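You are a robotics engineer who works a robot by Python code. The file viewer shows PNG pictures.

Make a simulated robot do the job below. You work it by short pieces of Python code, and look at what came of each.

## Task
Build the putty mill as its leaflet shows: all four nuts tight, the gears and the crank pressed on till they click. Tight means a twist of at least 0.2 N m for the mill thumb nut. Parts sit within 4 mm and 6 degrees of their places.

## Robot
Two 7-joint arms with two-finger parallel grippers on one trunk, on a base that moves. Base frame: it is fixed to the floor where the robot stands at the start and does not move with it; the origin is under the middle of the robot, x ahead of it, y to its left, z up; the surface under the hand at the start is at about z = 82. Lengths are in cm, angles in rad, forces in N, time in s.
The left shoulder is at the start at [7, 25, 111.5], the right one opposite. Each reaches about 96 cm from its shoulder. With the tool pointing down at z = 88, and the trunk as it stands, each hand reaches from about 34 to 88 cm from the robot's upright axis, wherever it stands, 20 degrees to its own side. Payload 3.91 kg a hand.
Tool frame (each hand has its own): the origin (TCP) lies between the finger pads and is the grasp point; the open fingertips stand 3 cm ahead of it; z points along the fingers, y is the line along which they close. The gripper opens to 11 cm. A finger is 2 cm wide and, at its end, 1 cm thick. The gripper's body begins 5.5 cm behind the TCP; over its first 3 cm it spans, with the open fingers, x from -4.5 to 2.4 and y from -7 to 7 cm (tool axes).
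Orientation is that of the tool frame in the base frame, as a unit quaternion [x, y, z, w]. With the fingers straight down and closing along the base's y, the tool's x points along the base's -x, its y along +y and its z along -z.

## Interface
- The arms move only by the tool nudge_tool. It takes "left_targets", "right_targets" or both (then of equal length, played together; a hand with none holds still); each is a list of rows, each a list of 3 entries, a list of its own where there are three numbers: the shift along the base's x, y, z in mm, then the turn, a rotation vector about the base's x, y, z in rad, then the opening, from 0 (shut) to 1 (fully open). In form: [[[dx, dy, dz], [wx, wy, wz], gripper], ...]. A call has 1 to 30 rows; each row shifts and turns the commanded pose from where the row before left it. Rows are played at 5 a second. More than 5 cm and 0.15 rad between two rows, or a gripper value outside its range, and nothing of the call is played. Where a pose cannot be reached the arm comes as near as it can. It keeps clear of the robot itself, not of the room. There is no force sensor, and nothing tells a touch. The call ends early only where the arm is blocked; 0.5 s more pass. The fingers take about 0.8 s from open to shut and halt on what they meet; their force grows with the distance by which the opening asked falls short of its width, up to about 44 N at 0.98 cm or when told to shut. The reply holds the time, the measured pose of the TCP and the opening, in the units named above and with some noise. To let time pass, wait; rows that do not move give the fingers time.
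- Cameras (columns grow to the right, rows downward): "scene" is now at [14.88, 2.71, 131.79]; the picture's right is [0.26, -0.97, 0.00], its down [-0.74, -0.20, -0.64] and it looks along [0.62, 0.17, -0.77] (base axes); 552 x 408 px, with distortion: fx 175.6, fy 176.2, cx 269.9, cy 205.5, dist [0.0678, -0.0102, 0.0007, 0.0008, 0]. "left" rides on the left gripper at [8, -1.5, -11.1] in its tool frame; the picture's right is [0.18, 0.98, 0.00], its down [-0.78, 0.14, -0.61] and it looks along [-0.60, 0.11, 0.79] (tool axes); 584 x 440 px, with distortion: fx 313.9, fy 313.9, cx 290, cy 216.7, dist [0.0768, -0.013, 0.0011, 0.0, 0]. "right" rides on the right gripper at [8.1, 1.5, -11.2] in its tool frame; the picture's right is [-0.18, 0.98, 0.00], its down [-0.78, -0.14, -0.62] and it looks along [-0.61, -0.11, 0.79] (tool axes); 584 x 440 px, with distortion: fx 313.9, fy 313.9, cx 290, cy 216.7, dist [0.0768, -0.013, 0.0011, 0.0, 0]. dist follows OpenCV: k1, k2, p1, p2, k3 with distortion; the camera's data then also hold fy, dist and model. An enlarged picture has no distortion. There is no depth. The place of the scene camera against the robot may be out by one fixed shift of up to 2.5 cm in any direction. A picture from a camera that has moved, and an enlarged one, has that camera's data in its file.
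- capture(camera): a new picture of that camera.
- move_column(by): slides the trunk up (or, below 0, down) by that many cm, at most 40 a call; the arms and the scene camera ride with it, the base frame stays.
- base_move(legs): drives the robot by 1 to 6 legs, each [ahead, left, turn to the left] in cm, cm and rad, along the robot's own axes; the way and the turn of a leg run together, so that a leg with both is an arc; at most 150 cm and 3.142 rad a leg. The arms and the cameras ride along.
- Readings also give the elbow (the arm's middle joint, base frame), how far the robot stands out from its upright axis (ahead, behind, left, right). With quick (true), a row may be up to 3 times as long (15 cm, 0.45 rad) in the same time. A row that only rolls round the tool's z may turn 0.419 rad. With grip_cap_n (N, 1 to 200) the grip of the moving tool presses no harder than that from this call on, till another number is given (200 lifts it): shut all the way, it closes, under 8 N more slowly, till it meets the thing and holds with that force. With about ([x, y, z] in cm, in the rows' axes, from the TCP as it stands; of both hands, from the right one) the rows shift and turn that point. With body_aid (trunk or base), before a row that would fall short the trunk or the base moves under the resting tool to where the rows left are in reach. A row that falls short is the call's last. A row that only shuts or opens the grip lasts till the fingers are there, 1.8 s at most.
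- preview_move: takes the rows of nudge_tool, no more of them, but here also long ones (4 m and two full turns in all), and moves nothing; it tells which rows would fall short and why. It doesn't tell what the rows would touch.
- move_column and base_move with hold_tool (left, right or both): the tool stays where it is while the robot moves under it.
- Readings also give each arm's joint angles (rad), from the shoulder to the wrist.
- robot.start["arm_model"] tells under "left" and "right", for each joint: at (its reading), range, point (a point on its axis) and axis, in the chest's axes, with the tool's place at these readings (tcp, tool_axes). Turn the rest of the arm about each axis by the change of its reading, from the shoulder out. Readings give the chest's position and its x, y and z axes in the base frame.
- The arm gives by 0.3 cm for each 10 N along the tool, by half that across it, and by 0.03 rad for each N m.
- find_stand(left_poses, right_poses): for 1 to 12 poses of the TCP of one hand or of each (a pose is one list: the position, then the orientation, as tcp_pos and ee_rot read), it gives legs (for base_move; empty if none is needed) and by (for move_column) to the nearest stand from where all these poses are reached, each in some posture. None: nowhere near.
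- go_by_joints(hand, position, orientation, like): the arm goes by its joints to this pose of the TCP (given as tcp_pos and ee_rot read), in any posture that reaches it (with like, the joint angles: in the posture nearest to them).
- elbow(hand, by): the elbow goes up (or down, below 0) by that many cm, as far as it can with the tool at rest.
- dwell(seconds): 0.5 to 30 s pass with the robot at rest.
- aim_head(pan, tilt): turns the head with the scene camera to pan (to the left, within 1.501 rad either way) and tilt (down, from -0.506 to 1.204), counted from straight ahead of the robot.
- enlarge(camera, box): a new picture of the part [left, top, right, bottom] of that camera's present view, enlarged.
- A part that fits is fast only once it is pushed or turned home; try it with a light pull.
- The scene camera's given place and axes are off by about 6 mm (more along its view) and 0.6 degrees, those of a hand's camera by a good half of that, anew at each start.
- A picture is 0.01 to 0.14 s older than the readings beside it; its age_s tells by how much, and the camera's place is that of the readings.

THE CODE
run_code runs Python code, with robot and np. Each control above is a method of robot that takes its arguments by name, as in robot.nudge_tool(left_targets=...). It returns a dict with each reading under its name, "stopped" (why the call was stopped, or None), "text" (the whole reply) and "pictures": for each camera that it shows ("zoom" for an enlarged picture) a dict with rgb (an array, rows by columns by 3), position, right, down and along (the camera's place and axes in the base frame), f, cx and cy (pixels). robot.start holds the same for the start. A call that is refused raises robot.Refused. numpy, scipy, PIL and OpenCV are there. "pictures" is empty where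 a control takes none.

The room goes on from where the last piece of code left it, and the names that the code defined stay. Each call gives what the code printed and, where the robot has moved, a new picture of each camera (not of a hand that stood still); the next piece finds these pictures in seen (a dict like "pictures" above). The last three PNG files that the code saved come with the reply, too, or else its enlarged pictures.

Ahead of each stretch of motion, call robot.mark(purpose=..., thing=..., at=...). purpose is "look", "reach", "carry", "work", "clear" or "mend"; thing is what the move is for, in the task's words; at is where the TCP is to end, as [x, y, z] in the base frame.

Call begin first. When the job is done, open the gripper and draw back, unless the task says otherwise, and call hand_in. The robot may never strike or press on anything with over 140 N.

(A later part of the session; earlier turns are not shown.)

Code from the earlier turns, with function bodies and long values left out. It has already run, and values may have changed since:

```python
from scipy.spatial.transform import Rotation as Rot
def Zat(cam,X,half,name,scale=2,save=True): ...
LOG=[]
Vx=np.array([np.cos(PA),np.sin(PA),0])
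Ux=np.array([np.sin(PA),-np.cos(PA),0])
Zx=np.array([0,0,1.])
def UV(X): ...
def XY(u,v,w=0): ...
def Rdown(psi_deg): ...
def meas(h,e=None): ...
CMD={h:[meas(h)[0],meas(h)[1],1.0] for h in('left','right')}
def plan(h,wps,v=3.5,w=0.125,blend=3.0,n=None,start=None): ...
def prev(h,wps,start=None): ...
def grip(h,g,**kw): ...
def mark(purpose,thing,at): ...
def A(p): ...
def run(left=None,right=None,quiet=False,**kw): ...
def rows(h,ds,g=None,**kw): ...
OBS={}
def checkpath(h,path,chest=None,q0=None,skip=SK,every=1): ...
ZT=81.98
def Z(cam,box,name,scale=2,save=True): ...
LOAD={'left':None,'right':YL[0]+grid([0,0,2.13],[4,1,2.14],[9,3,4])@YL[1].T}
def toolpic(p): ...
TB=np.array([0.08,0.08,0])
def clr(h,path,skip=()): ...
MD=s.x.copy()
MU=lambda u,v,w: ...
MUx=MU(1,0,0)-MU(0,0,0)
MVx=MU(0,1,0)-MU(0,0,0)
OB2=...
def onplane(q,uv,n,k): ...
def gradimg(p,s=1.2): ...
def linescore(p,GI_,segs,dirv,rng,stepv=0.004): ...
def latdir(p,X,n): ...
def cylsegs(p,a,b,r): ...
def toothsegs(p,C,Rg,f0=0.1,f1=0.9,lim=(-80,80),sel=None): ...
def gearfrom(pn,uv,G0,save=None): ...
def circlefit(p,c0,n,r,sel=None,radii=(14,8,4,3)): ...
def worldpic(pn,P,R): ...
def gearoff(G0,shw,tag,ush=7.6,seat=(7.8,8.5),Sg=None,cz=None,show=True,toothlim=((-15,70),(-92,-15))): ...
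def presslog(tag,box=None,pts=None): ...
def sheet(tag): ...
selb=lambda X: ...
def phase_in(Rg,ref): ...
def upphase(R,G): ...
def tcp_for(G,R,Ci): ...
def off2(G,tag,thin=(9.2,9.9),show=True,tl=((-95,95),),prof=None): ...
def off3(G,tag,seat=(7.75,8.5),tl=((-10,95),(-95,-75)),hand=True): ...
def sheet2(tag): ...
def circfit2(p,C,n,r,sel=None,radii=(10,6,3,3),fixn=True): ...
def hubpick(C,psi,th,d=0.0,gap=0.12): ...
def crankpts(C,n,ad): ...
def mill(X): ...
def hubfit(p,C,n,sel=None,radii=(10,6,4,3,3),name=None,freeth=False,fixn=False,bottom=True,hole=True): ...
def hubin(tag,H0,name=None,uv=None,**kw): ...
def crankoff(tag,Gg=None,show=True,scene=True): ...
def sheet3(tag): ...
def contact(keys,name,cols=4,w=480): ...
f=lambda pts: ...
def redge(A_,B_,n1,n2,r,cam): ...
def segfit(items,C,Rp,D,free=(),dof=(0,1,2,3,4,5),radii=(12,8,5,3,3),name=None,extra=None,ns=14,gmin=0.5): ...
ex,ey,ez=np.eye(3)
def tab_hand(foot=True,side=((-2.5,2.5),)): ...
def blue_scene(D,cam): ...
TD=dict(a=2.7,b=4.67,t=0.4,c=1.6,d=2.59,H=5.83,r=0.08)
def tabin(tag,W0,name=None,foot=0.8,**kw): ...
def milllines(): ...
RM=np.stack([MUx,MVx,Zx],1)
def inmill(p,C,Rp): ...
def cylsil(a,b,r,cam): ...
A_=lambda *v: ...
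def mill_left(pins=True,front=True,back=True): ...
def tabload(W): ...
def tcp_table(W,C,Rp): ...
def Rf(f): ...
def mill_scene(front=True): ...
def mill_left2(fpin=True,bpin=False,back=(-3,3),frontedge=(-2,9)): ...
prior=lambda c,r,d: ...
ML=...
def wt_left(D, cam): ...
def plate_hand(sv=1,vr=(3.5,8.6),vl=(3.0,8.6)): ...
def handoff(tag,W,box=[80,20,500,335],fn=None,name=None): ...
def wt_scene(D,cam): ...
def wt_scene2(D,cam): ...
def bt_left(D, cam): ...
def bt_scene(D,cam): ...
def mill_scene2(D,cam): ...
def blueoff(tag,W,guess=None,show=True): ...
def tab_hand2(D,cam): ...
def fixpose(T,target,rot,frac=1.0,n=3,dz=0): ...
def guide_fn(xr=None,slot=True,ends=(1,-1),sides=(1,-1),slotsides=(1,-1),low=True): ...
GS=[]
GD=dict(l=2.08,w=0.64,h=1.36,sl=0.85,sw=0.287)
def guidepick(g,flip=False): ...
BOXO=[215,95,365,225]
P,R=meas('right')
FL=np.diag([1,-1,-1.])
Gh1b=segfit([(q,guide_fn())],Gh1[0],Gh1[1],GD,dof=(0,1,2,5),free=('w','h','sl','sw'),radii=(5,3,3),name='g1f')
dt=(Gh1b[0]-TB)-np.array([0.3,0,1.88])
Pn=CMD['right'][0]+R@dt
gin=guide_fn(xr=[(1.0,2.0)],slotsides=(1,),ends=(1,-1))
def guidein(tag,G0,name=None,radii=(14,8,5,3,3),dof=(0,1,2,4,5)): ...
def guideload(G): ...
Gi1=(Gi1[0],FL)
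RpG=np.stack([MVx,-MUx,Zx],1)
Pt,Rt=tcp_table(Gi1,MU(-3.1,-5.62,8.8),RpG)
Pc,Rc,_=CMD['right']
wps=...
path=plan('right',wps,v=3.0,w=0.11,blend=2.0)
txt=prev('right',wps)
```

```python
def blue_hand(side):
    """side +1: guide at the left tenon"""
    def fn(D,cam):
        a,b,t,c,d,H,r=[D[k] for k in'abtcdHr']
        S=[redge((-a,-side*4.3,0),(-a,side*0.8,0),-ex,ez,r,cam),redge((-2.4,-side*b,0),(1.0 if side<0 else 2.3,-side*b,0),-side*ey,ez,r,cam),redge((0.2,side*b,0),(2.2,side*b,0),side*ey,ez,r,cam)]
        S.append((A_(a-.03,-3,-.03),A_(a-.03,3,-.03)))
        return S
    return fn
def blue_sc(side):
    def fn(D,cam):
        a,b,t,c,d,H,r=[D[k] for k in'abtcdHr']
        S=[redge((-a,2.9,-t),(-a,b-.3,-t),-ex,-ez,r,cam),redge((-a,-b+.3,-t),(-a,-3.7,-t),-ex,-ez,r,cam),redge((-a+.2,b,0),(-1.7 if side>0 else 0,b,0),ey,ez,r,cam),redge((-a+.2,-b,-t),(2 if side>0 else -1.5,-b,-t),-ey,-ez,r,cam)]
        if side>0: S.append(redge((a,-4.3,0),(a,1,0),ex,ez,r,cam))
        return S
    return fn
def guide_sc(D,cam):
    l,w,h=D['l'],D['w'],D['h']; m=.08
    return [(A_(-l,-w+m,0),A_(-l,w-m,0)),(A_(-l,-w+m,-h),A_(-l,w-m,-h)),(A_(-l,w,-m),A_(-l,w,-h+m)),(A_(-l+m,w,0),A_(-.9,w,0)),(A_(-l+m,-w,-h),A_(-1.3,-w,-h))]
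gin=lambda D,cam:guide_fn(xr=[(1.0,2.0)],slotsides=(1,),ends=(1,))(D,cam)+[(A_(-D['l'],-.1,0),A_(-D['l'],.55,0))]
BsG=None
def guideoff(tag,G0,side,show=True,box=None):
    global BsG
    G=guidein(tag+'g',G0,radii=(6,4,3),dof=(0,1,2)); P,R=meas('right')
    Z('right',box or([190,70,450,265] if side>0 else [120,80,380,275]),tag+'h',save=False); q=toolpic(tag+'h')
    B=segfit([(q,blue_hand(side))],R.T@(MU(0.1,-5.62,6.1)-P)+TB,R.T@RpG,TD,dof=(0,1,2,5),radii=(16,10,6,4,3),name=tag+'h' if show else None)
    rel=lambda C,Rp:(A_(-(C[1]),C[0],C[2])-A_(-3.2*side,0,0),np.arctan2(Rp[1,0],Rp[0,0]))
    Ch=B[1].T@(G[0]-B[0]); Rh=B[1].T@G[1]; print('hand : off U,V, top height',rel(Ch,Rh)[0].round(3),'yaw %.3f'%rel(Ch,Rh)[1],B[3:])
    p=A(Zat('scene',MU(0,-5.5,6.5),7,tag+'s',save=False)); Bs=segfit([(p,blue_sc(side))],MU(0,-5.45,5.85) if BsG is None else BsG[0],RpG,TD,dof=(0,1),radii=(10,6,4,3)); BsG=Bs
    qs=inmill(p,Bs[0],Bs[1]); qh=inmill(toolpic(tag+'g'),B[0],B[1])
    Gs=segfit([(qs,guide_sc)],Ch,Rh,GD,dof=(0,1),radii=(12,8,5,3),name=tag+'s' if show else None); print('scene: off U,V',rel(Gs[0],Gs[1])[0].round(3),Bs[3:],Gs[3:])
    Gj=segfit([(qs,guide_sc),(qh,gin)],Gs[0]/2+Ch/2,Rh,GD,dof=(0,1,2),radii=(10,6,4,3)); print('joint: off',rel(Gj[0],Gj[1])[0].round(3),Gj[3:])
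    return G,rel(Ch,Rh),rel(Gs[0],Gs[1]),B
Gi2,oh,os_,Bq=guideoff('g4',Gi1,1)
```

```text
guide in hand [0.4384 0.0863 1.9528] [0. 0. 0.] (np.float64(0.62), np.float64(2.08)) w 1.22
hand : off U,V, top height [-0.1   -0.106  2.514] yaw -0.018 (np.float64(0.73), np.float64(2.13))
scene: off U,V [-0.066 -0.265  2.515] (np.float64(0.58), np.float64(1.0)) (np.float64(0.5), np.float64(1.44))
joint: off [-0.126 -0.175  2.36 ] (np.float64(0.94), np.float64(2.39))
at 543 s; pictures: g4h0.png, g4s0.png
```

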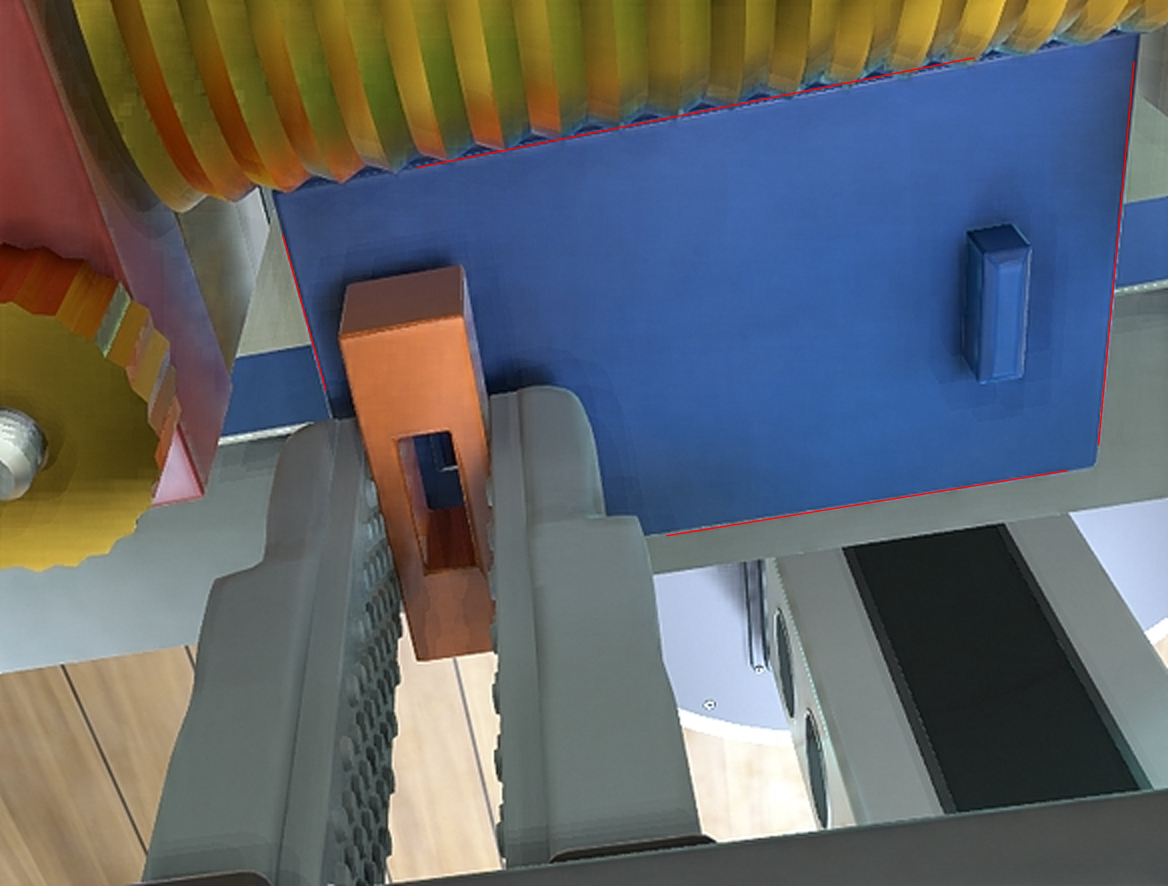

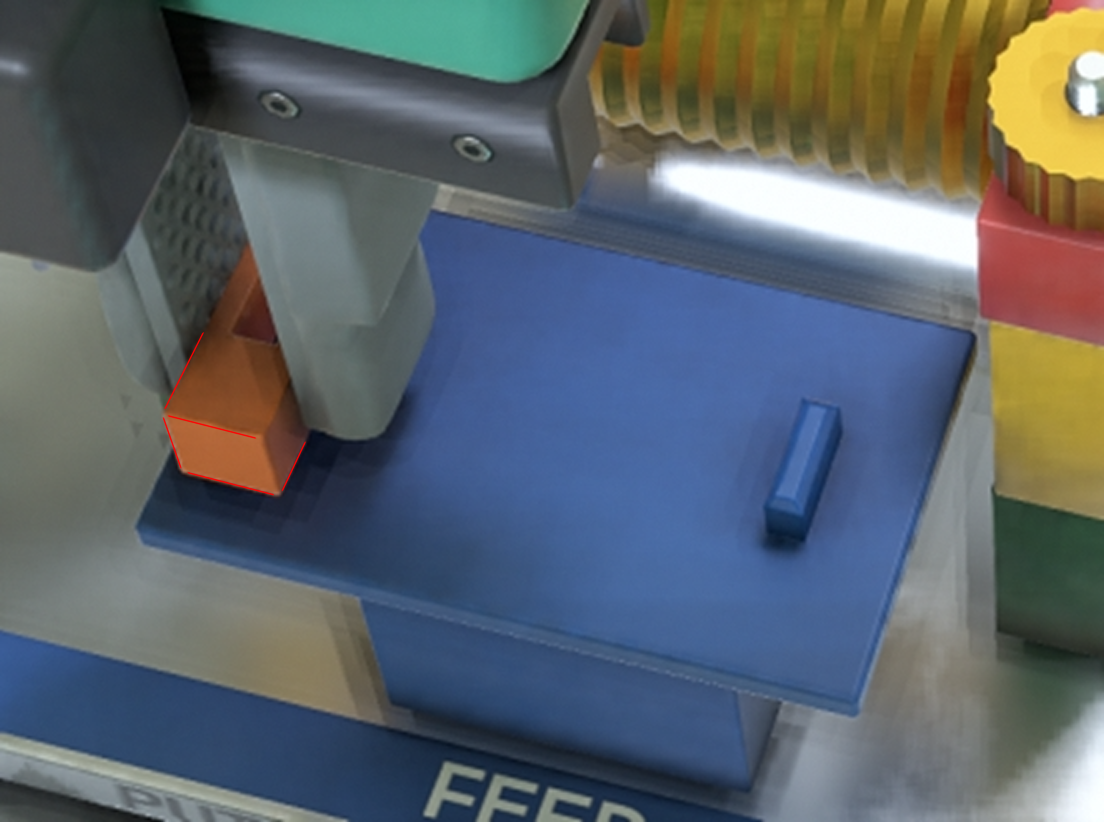

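```python
TN=dict(x=0.76,y=0.245,h=0.65)
def blue_lf(side):
    def fn(D,cam):
        a,b,t,c,d,H,r=[D[k] for k in'abtcdHr']; y=3.2*side
        S=[redge((-a+.2,b,-t),(0.7,b,-t),ey,-ez,r,cam),redge((-a,0.5,0),(-a,b-.2,0),-ex,ez,r,cam),redge((-a,b,-.08),(-a,b,-t+.08),-ex,ey,r,cam),redge((-c,d,-H+.3),(-c,d,-1.3),-ex,ey,r,cam),(A_(-c+.15,d,-H),A_(0.3,d,-H))]
        if side>0: S+=[(A_(-D['tx'],y+.245,.08),A_(-D['tx'],y+.245,.55)),(A_(D['tx'],y+.245,.08),A_(D['tx'],y+.245,.55)),(A_(-.65,y+.245,0),A_(.65,y+.245,0))]
        return S
    return fn
def guide_lf(D,cam):
    l,w,h=D['l'],D['w'],D['h']; return [(A_(-l+.1,w,-h),A_(0.8,w,-h)),(A_(-l,w,-h+.08),A_(-l,w,-.25))]
def guideoff2(tag,G0,side,show=True,useleft=True):
    G=guidein(tag+'g',G0,radii=(6,4,3),dof=(0,1,2,4)); P,R=meas('right')
    Z('right',[190,70,450,265] if side>0 else [120,80,380,275],tag+'h',save=False); q=toolpic(tag+'h')
    B=segfit([(q,blue_hand(side))],R.T@(MU(0.1,-5.62,6.1)-P)+TB,R.T@RpG,TD,dof=(0,1,2,5),radii=(16,10,6,4,3))
    Ch=B[1].T@(G[0]-B[0]); Rh=B[1].T@G[1]
    def rep(nm,C,Rp,s):
        b=C-GD['h']*Rp[:,2]; print(nm,'bottom off U %.3f V %.3f height %.3f'%(-b[1]+3.2*side,b[0],b[2]),'rot(U,V,w)',(lambda v:A_(-v[1],v[0],v[2]))(Rot.from_matrix(Rp).as_rotvec()).round(3),s)
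    rep('hand',Ch,Rh,B[3:])
    p=A(Zat('scene',MU(0,-5.5,6.5),7,tag+'s',save=False)); Bs=segfit([(p,blue_sc(side))],BsG[0],RpG,TD,dof=(0,1),radii=(10,6,4,3))
    items=[(inmill(p,Bs[0],Bs[1]),guide_sc),(inmill(toolpic(tag+'g'),B[0],B[1]),gin)]
    if useleft:
        pl_=A(Z('left',[120,110,290,238],tag+'l',save=False)); Bl=segfit([(pl_,blue_lf(side))],ML[0]+ML[1]@A_(0.03,-5.53,5.83),ML[1]@np.stack([ey,-ex,ez],1),dict(TD,tx=0.77),dof=(0,1,2,4),radii=(12,8,5,3),name=tag+'l' if show else None,free=('tx',),extra=lambda c,r,d:30*((c-ML[0])@ML[1][:,0]-0.03))
        print('left blue',Bl[2]['tx'],Bl[3:]); items.append((inmill(pl_,Bl[0],Bl[1]),guide_lf))
    Gj=segfit(items,Ch,Rh,GD,dof=(0,1,2),radii=(16,10,6,4)); Gj=segfit(items,Gj[0],Gj[1],GD,dof=(0,1,2,4,5),radii=(6,4,3),name=tag+'j' if show else None); rep('joint',Gj[0],Gj[1],Gj[3:])
    return G,Gj
Gi2,Gj=guideoff2('g5',Gi2,1)
```

```text
guide in hand [0.4199 0.0761 2.0145] [0.     0.0153 0.    ] (np.float64(0.68), np.float64(1.44)) w 1.22
hand bottom off U -0.104 V -0.207 height 1.081 rot(U,V,w) [-0.02  -0.001 -0.013] (np.float64(0.56), np.float64(1.38))
left blue 0.8262592502034363 (np.float64(0.71), np.float64(1.61))
joint bottom off U -0.114 V -0.254 height 1.028 rot(U,V,w) [-0.039 -0.001 -0.008] (np.float64(0.49), np.float64(1.76))
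at 543 s; pictures: g5j0.png, g5j1.png, g5j2.png
```

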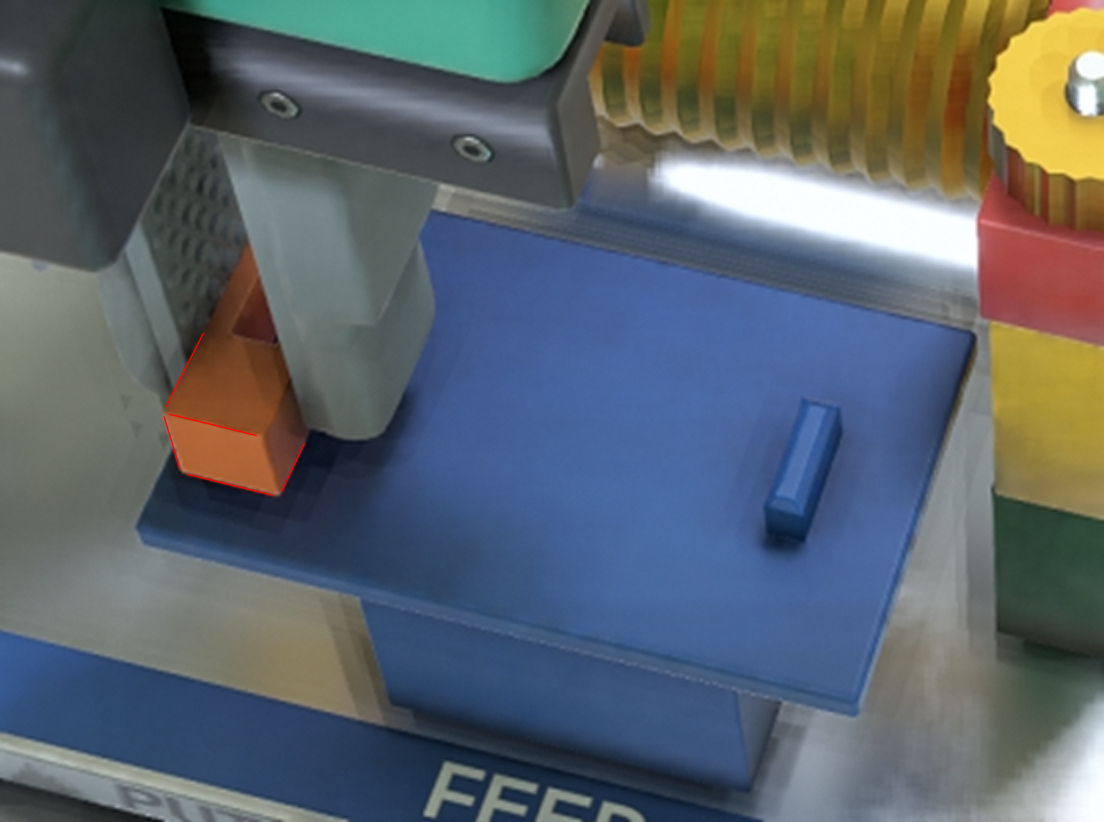

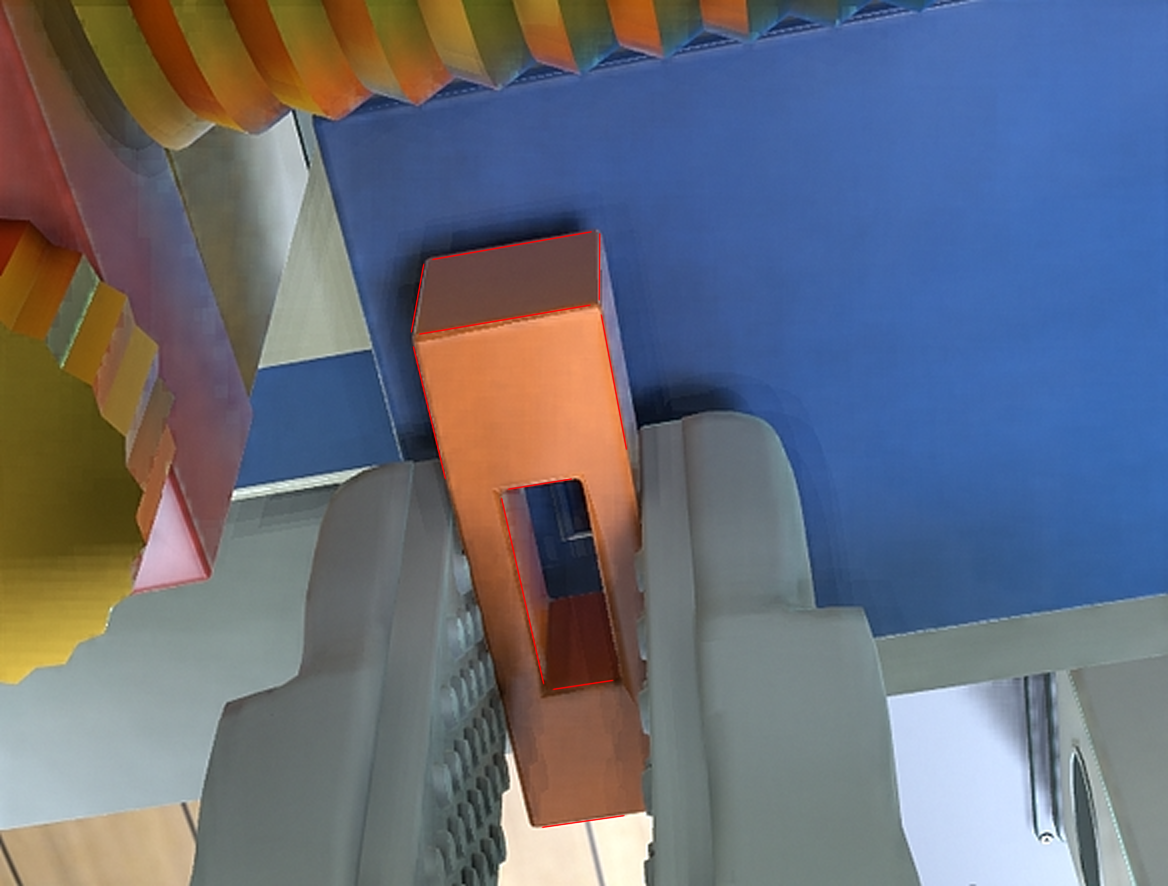

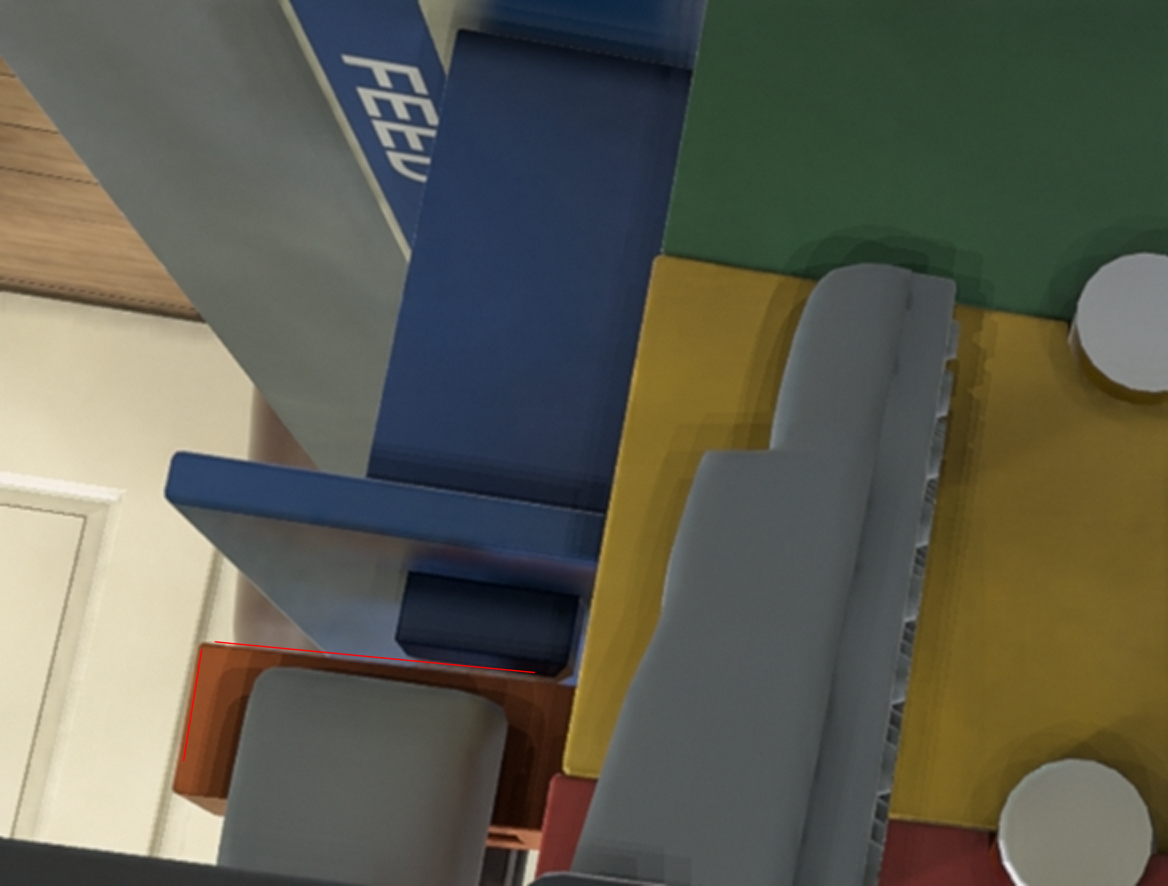

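```python
def fixguide(G,off,rot,frac=0.85,dz=0):
    P0,R0,g=CMD['right']; Pm,Rm=meas('right'); foot=Pm+Rm@(G[0]-TB-GD['h']*G[1][:,2]); dR=Rot.from_rotvec(-RM@np.array(rot)).as_matrix()
    return P0+(dR-np.eye(3))@(Pm-foot)-frac*RM@A_(off[0],off[1],0)+dz*Zx,dR@R0
Pn,Rn=fixguide(Gi2,(-0.11,-0.23),(-0.03,0,-0.01))
mark('carry','orange guide',Pn-1.1*Zx)
run(right=plan('right',[(Pn,Rn,None)],n=3))
Gi3,Gj=guideoff2('g6',Gi2,1)
```

```text
right t 543.6 P [30.05 34.14 93.79] UV [-4.57 -6.15 10.66] head 22.6 err [-0.18  0.1   0.06] [-0.003  0.005  0.   ] w 1.22 q [1.873, -0.225, -1.759, 1.7, -1.33, 1.293, 1.854] elb [49.82, 4.15, 122.62]
guide in hand [0.4167 0.0716 2.033 ] [0.     0.0242 0.    ] (np.float64(0.53), np.float64(1.16)) w 1.22
hand bottom off U 0.040 V 0.017 height 1.072 rot(U,V,w) [ 0.    -0.001  0.005] (np.float64(0.49), np.float64(1.32))
left blue 0.8401481812108408 (np.float64(0.4), np.float64(2.12))
joint bottom off U 0.039 V 0.019 height 1.092 rot(U,V,w) [ 0.003 -0.001  0.003] (np.float64(0.83), np.float64(1.94))
at 544 s; pictures: scene, g6j0.png, g6j1.png, g6j2.png
```

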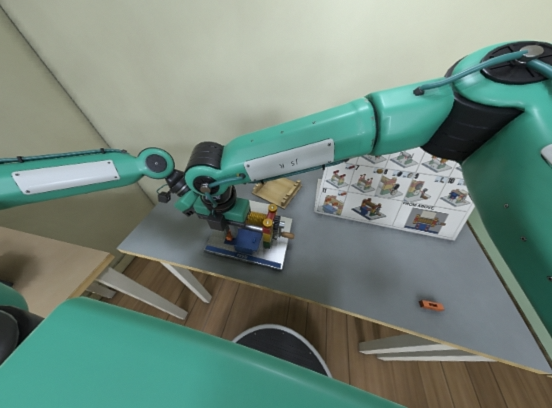

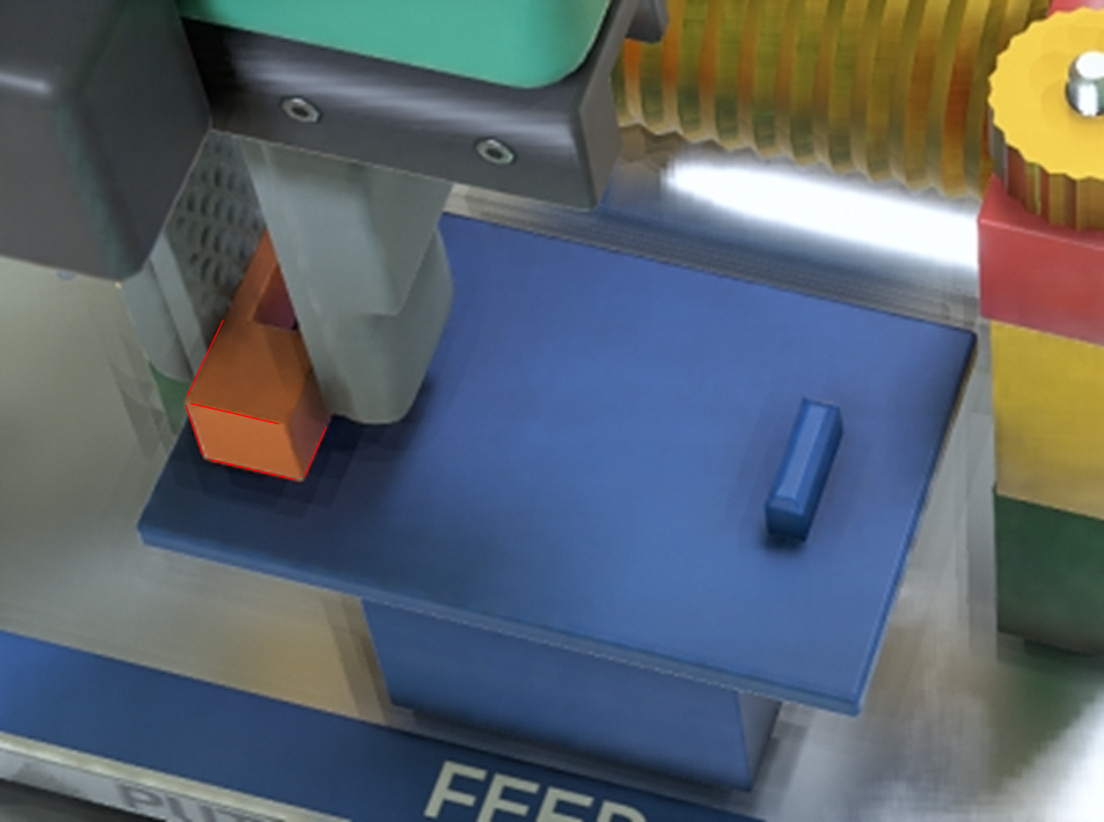

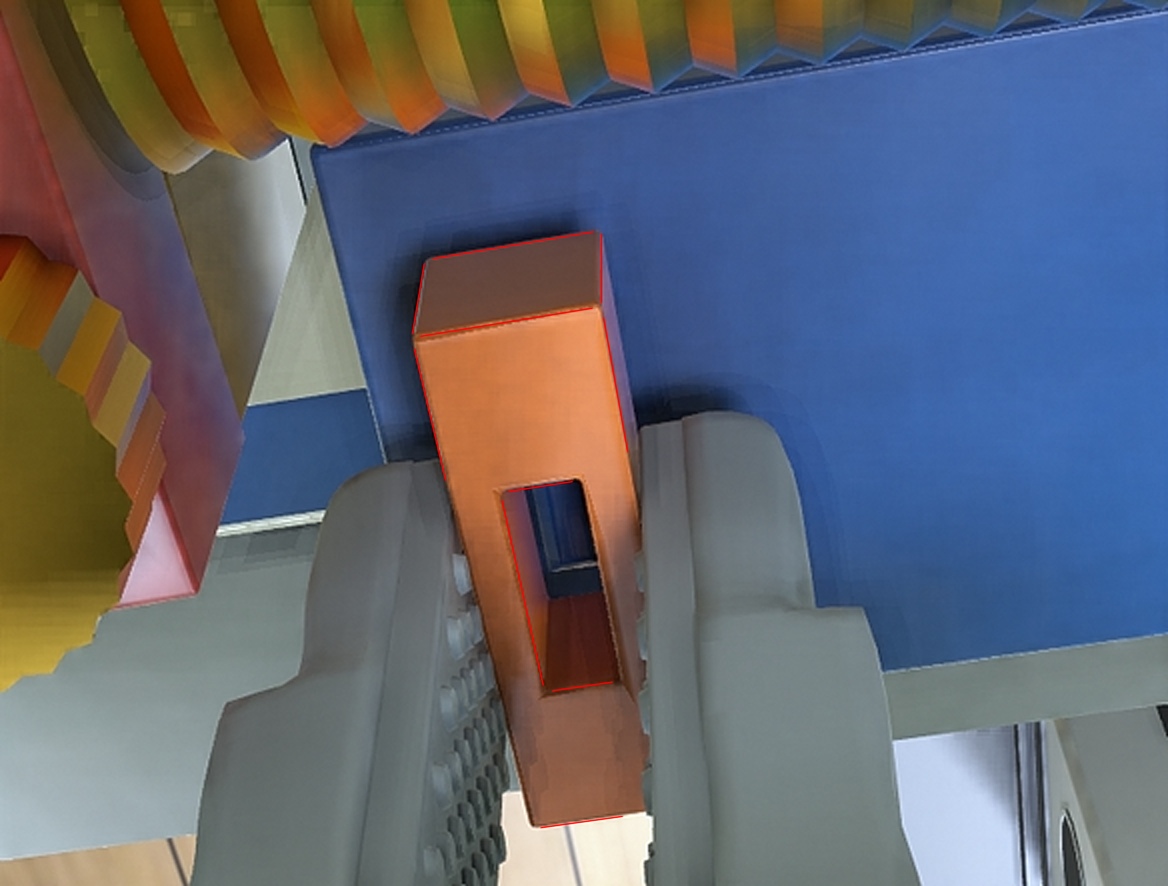

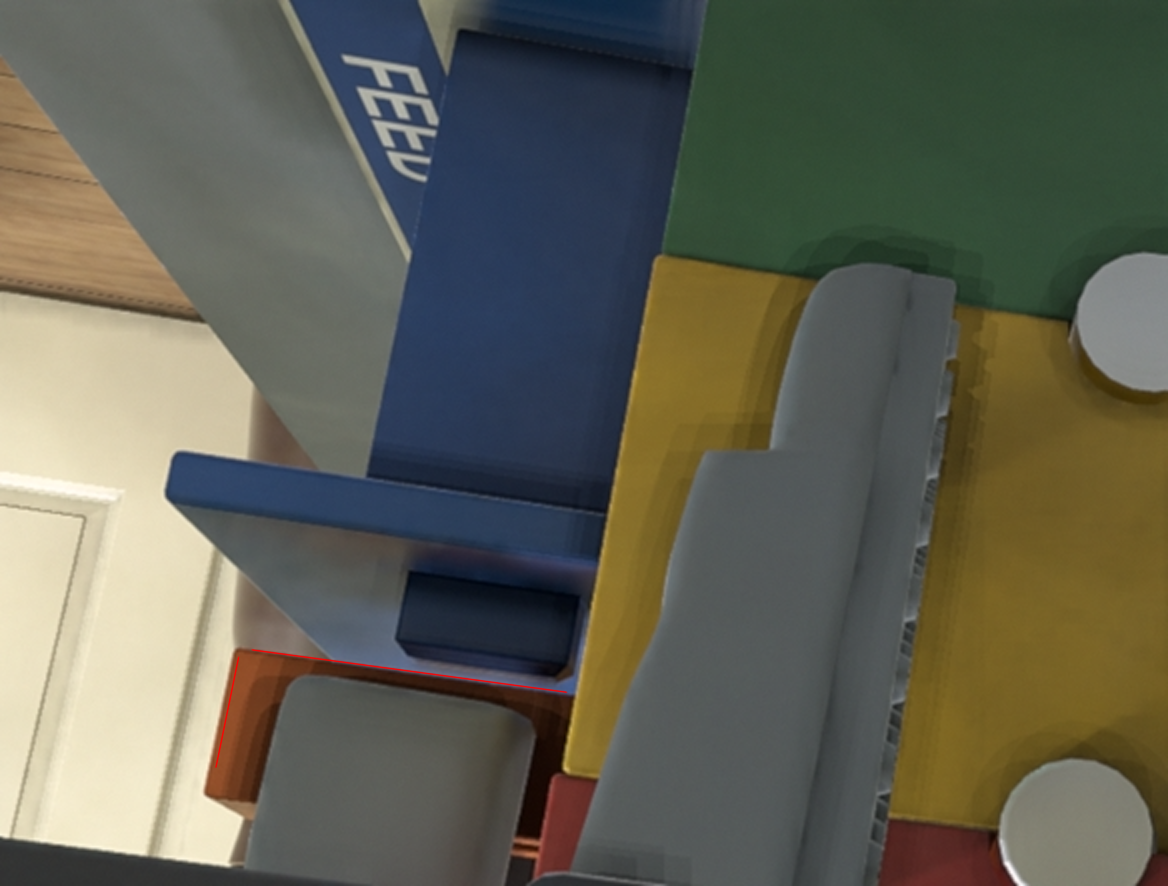

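```python
rows('right',[-0.03*MUx-0.1*Zx,-0.25*Zx,-0.25*Zx])
Gi4,Gj=guideoff2('g7',Gi3,1,show=False)
hb=(Gj[0]-GD['h']*Gj[1][:,2])[2]
if hb<0.62:
    rows('right',[-0.2*Zx,-(hb-0.2)*Zx,-0.22*Zx])
    Gi5,Gj=guideoff2('g8',Gi4,1)
```

```text
right t 544.5 P [30.01 34.01 93.16] UV [-4.47 -6.23 10.03] head 22.6 err [-0.2  -0.06  0.03] [-0.003  0.005  0.   ] w 1.22 q [1.866, -0.23, -1.768, 1.696, -1.337, 1.286, 1.854] elb [49.96, 4.58, 122.34]
guide in hand [0.4217 0.0732 2.0295] [0.     0.0277 0.    ] (np.float64(0.39), np.float64(0.95)) w 1.22
hand bottom off U -0.018 V 0.082 height 0.505 rot(U,V,w) [-0.003 -0.001  0.003] (np.float64(0.56), np.float64(1.63))
left blue 0.790078555536324 (np.float64(0.96), np.float64(2.43))
joint bottom off U -0.020 V 0.060 height 0.487 rot(U,V,w) [ 0.002 -0.001  0.005] (np.float64(0.68), np.float64(2.29))
right t 545.4 P [30.19 34.02 92.63] UV [-4.41 -6.06  9.5 ] head 22.5 err [-0.02 -0.05  0.21] [ 0.     0.001 -0.002] w 1.22 q [1.859, -0.232, -1.777, 1.695, -1.344, 1.281, 1.854] elb [50.09, 4.59, 122.08]
guide in hand [0.4105 0.0653 2.0542] [0.     0.0294 0.    ] (np.float64(0.49), np.float64(1.48)) w 1.22
hand bottom off U 0.004 V 0.128 height 0.033 rot(U,V,w) [-0.001  0.     0.011] (np.float64(0.82), np.float64(2.19))
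left blue 0.6115483446570746 (np.float64(0.73), np.float64(2.51))
joint bottom off U 0.010 V 0.108 height -0.001 rot(U,V,w) [0.    0.    0.019] (np.float64(0.53), np.float64(1.51))
at 545 s; pictures: scene, right, g8j0.png, g8j1.png, g8j2.png
```

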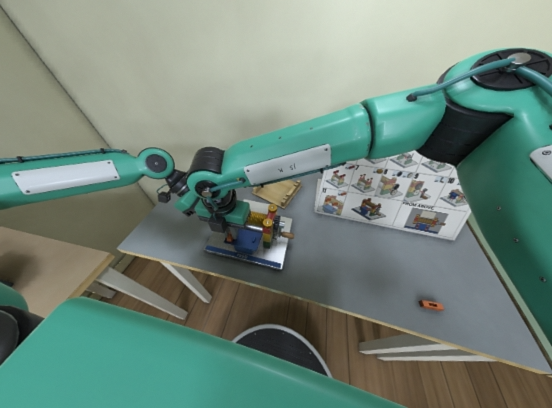

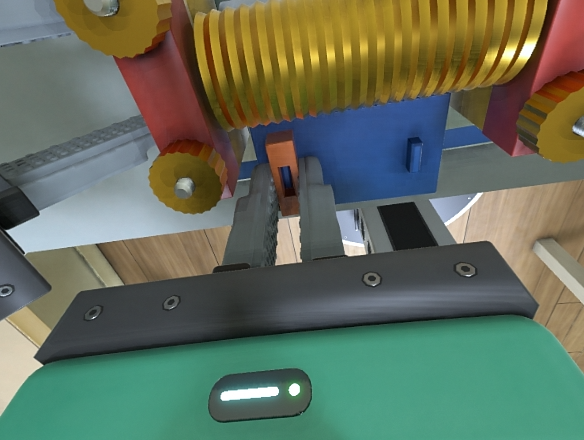

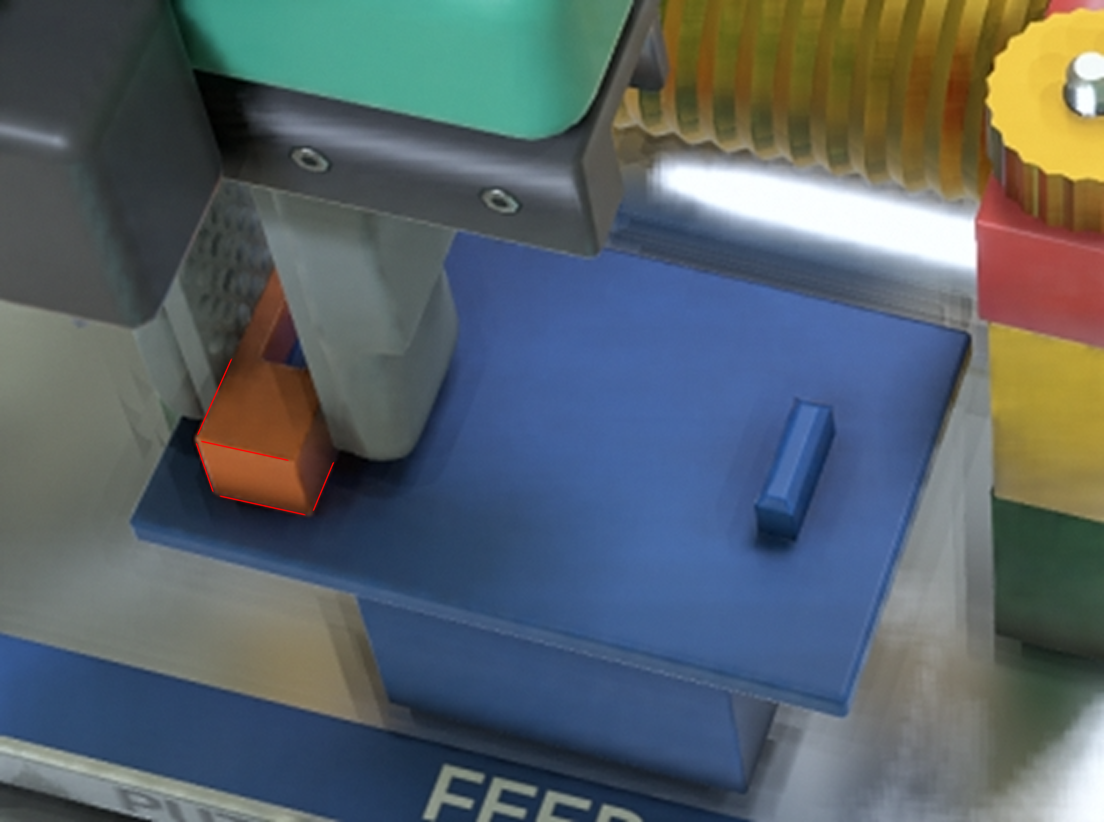

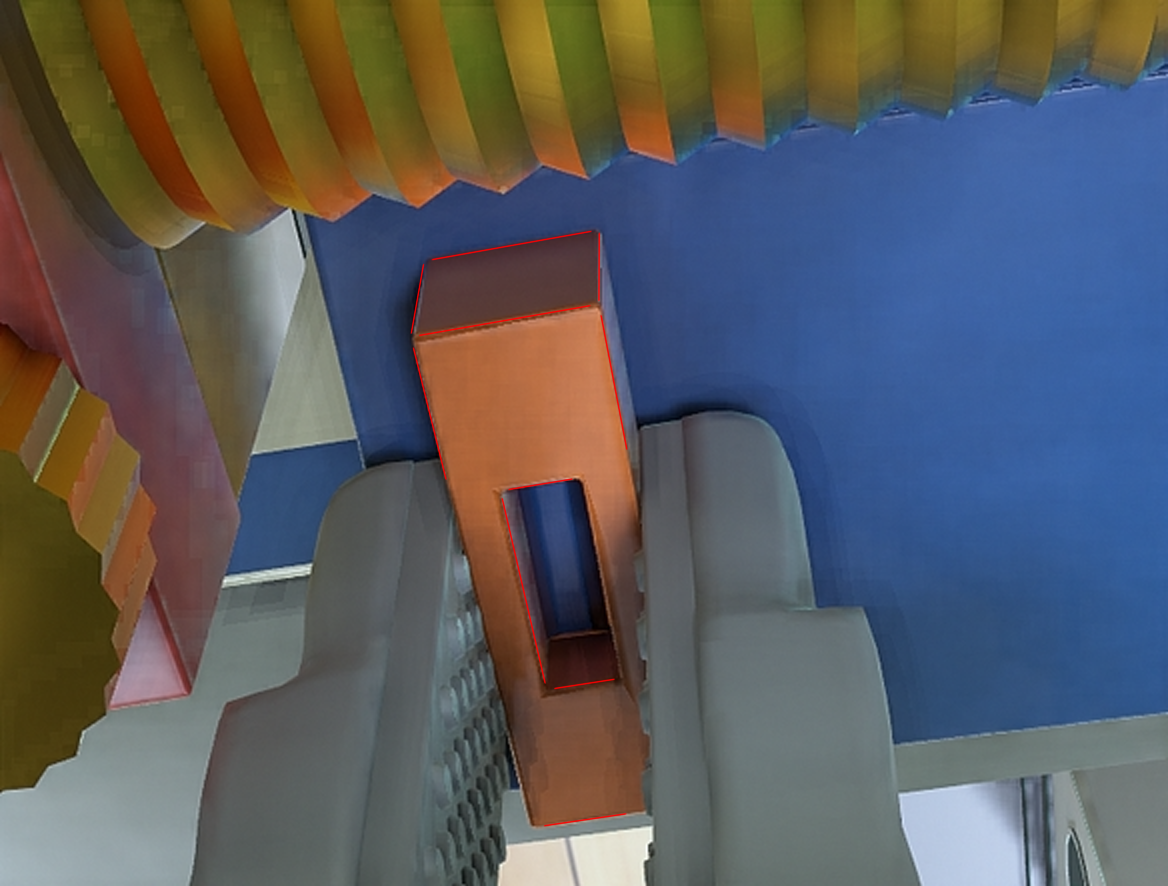

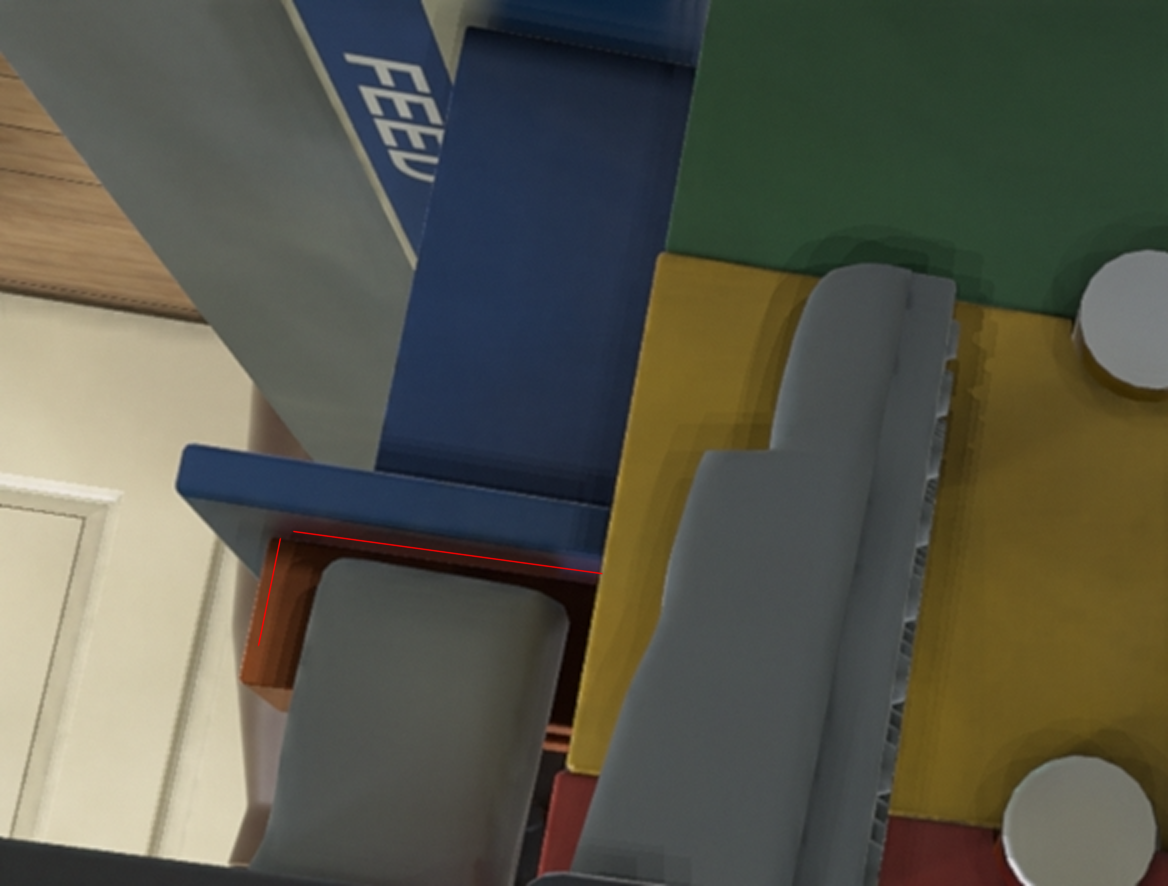

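```python
LOAD['right']=None; OBS.pop('or2'); OB2['g1M']=([MD[0]-3.2,MD[1]-5.5,6.8],0,[0.65,2.1,0.7])
g2=(GS[1][0]+0.2*Ux,GS[1][1]); Pg2,Rg2=guidepick(g2); Ph=Pg2+1.7*Zx
P0,R0,_=CMD['right']
wps=[(P0+3.0*Zx-0.5*MVx,R0,0.21),(P0+3.6*Zx-2.0*MVx+3*MUx,R0,0.21),(XY(12,-8.5,12.8),Rdown(12),0.22),(Ph+3*Zx-2.5*Ux,Rg2,0.25),(Ph,Rg2,0.25)]
path=plan('right',wps,v=3.8,w=0.125,start=(P0,R0,0.21),blend=1.6); path=plan('right',wps,v=3.8,w=0.125,start=(P0,R0,0.21),blend=1.6,n=len(path)+1); print(len(path),clr('right',path)); checkpath('right',path); txt=prev('right',wps); print(txt)
print([mill(p).round(1).tolist() for p,r,g in path[:5]])
if 'every row is in reach' in txt:
    mark('clear','orange guide',wps[0][0])
    grip('right',0.21,quiet=True)
    mark('reach','orange guide',Ph)
    run(right=path)
    Z('right',BOXO,'h1'); Zat('scene',MU(0,-5,6),8,'g_after')
```

```text
20 [(0.3, 'finger', 'g1M'), (0.55, 'finger', 'tenM'), (0.98, 'finger', 'mill'), (1.42, 'finger', 'blueM'), (4.71, 'finger', 'gearsM')]
worst [((0.3, 'finger', 'g1M'), 0, np.float64(0.0), [1.58, -0.21, -1.55, 1.69, -1.59, 1.59, 1.88]), ((1.75, 'finger', 'mill'), 1, np.float64(0.0), [1.6, -0.19, -1.52, 1.73, -1.56, 1.62, 1.9]), ((2.79, 'finger', 'mill'), 2, np.float64(0.0), [1.61, -0.12, -1.51, 1.84, -1.54, 1.62, 1.96])] max ik err 0.0 end q [1.31, 1.32, -1.51, 2.47, -1.76, 1.5, 2.63]
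every row is in reach
[[-3.0, -6.1, 10.7], [-2.0, -6.9, 12.4], [1.1, -7.9, 12.9], [4.5, -8.1, 12.9], [8.0, -8.2, 12.8]]
right t 550.6 P [ 47.64 -14.05  86.85] UV [46.71 -7.53  3.72] head 297.2 err [-0.02 -0.03 -0.1 ] [-0.001  0.003 -0.003] w 2.78 q [1.916, 1.285, -2.152, 2.484, -1.71, 1.344, 2.662] elb [45.2, -50.24, 114.62]
at 551 s; pictures: scene, right, h1.png, g_after.png
```

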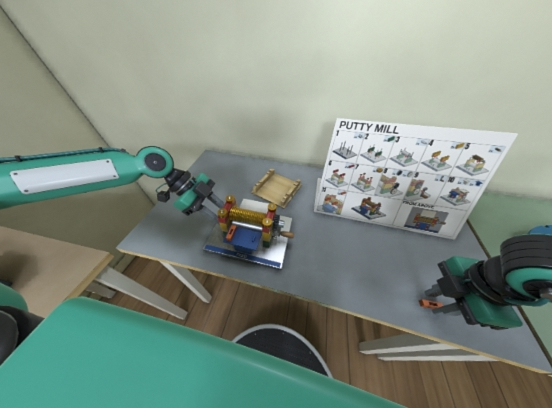

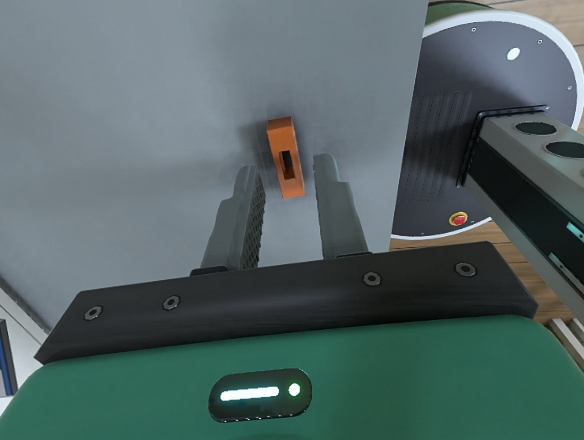

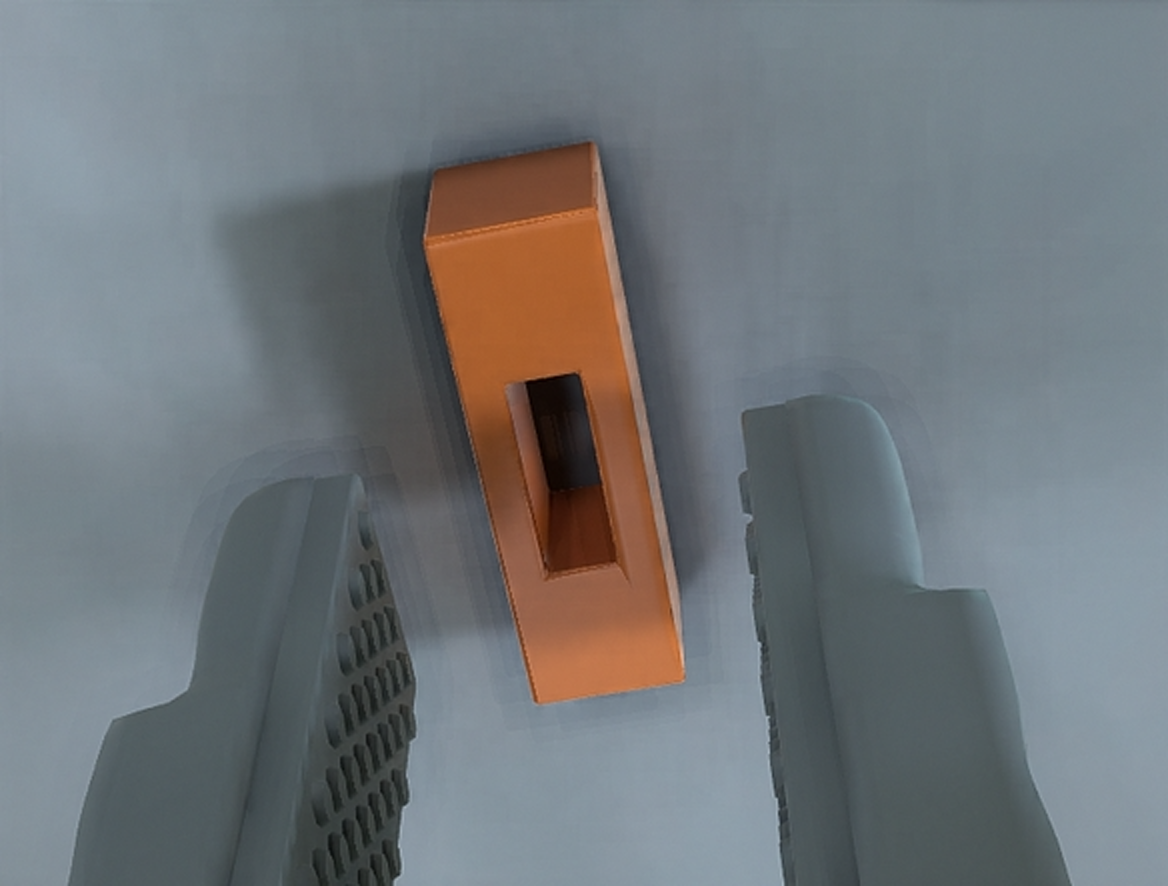

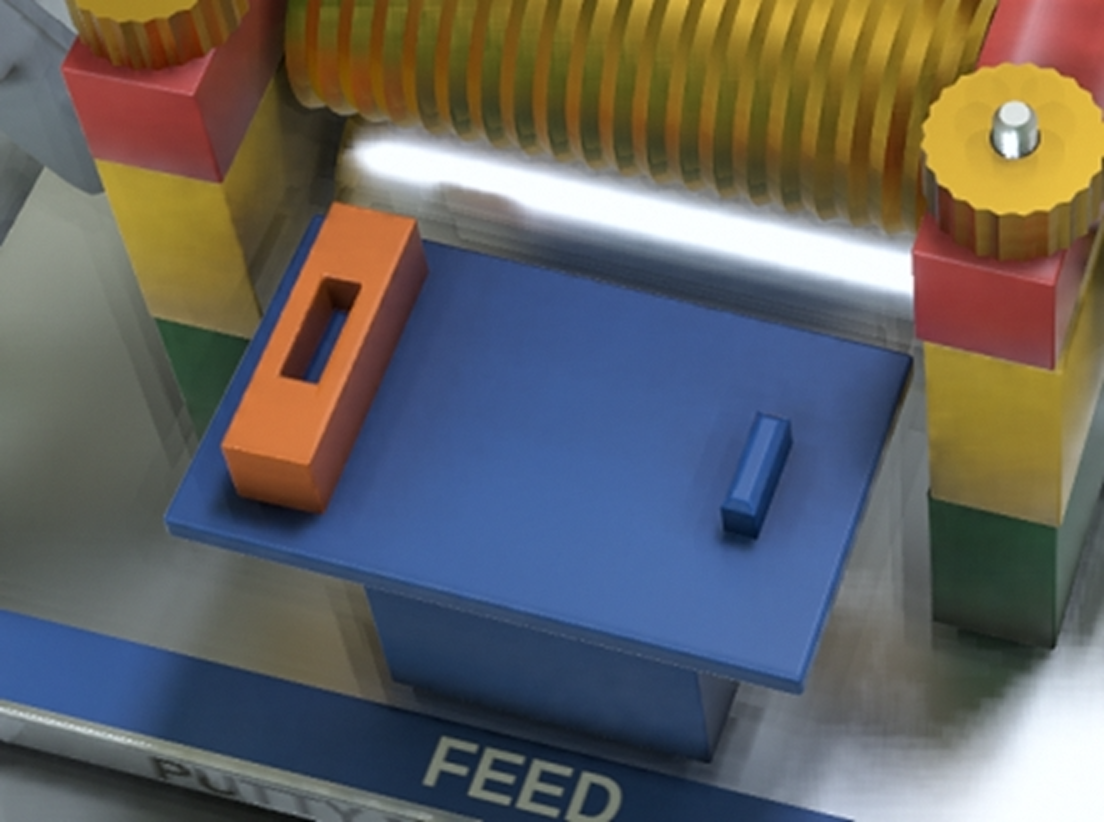

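```python
P,R=meas('right'); q=toolpic('h1'); nz=R.T@Zx
cs=np.array([onplane(q,uv,nz,ZT+1.36-P[2]) for uv in[(423,243),(598,212),(685,681),(536,704)]])
Gh2=segfit([(q,guide_fn())],cs.mean(0),FL,GD,dof=(0,1,2,5),radii=(12,8,5,3,3)); yaw=Rot.from_matrix(FL@Gh2[1]).as_rotvec()[2]; print(Gh2[0],yaw,Gh2[3:],UV(P+R@(Gh2[0]-TB)))
dt=(Gh2[0]-TB)-np.array([0.2,0,1.88]); dt[:2]*=0.8; print(dt)
assert 1.5<dt[2]<2.05 and np.abs(dt[:2]).max()<0.4
Pn=CMD['right'][0]+R@dt
mark('reach','orange guide',Pn)
run(right=plan('right',[(Pn,None,0.22)],v=1.2),quiet=True)
grip('right',0.0,grip_cap_n=16)
Hi1=guidein('h2',(A_(0.2,0,1.88)+TB,FL),name='h2f')
```

```text
[0.4673 0.0705 3.6128] 0.003247946036697908 (np.float64(0.49), np.float64(0.98)) [47.09 -7.5   0.11]
[ 0.1499 -0.0076  1.7328]
right t 553.4 P [ 47.78 -14.2   85.31] UV [46.9  -7.46  2.18] head 297.2 err [ 0.05 -0.05  0.09] [ 0.001  0.006 -0.003] w 1.21 q [1.873, 1.285, -2.164, 2.473, -1.756, 1.312, 2.662] elb [45.3, -50.28, 113.95]
guide in hand [0.66   0.1687 1.3852] [ 0.      0.0086 -0.0068] (np.float64(0.56), np.float64(1.93)) w 1.21
at 553 s; pictures: scene, right, h2f0.png
```

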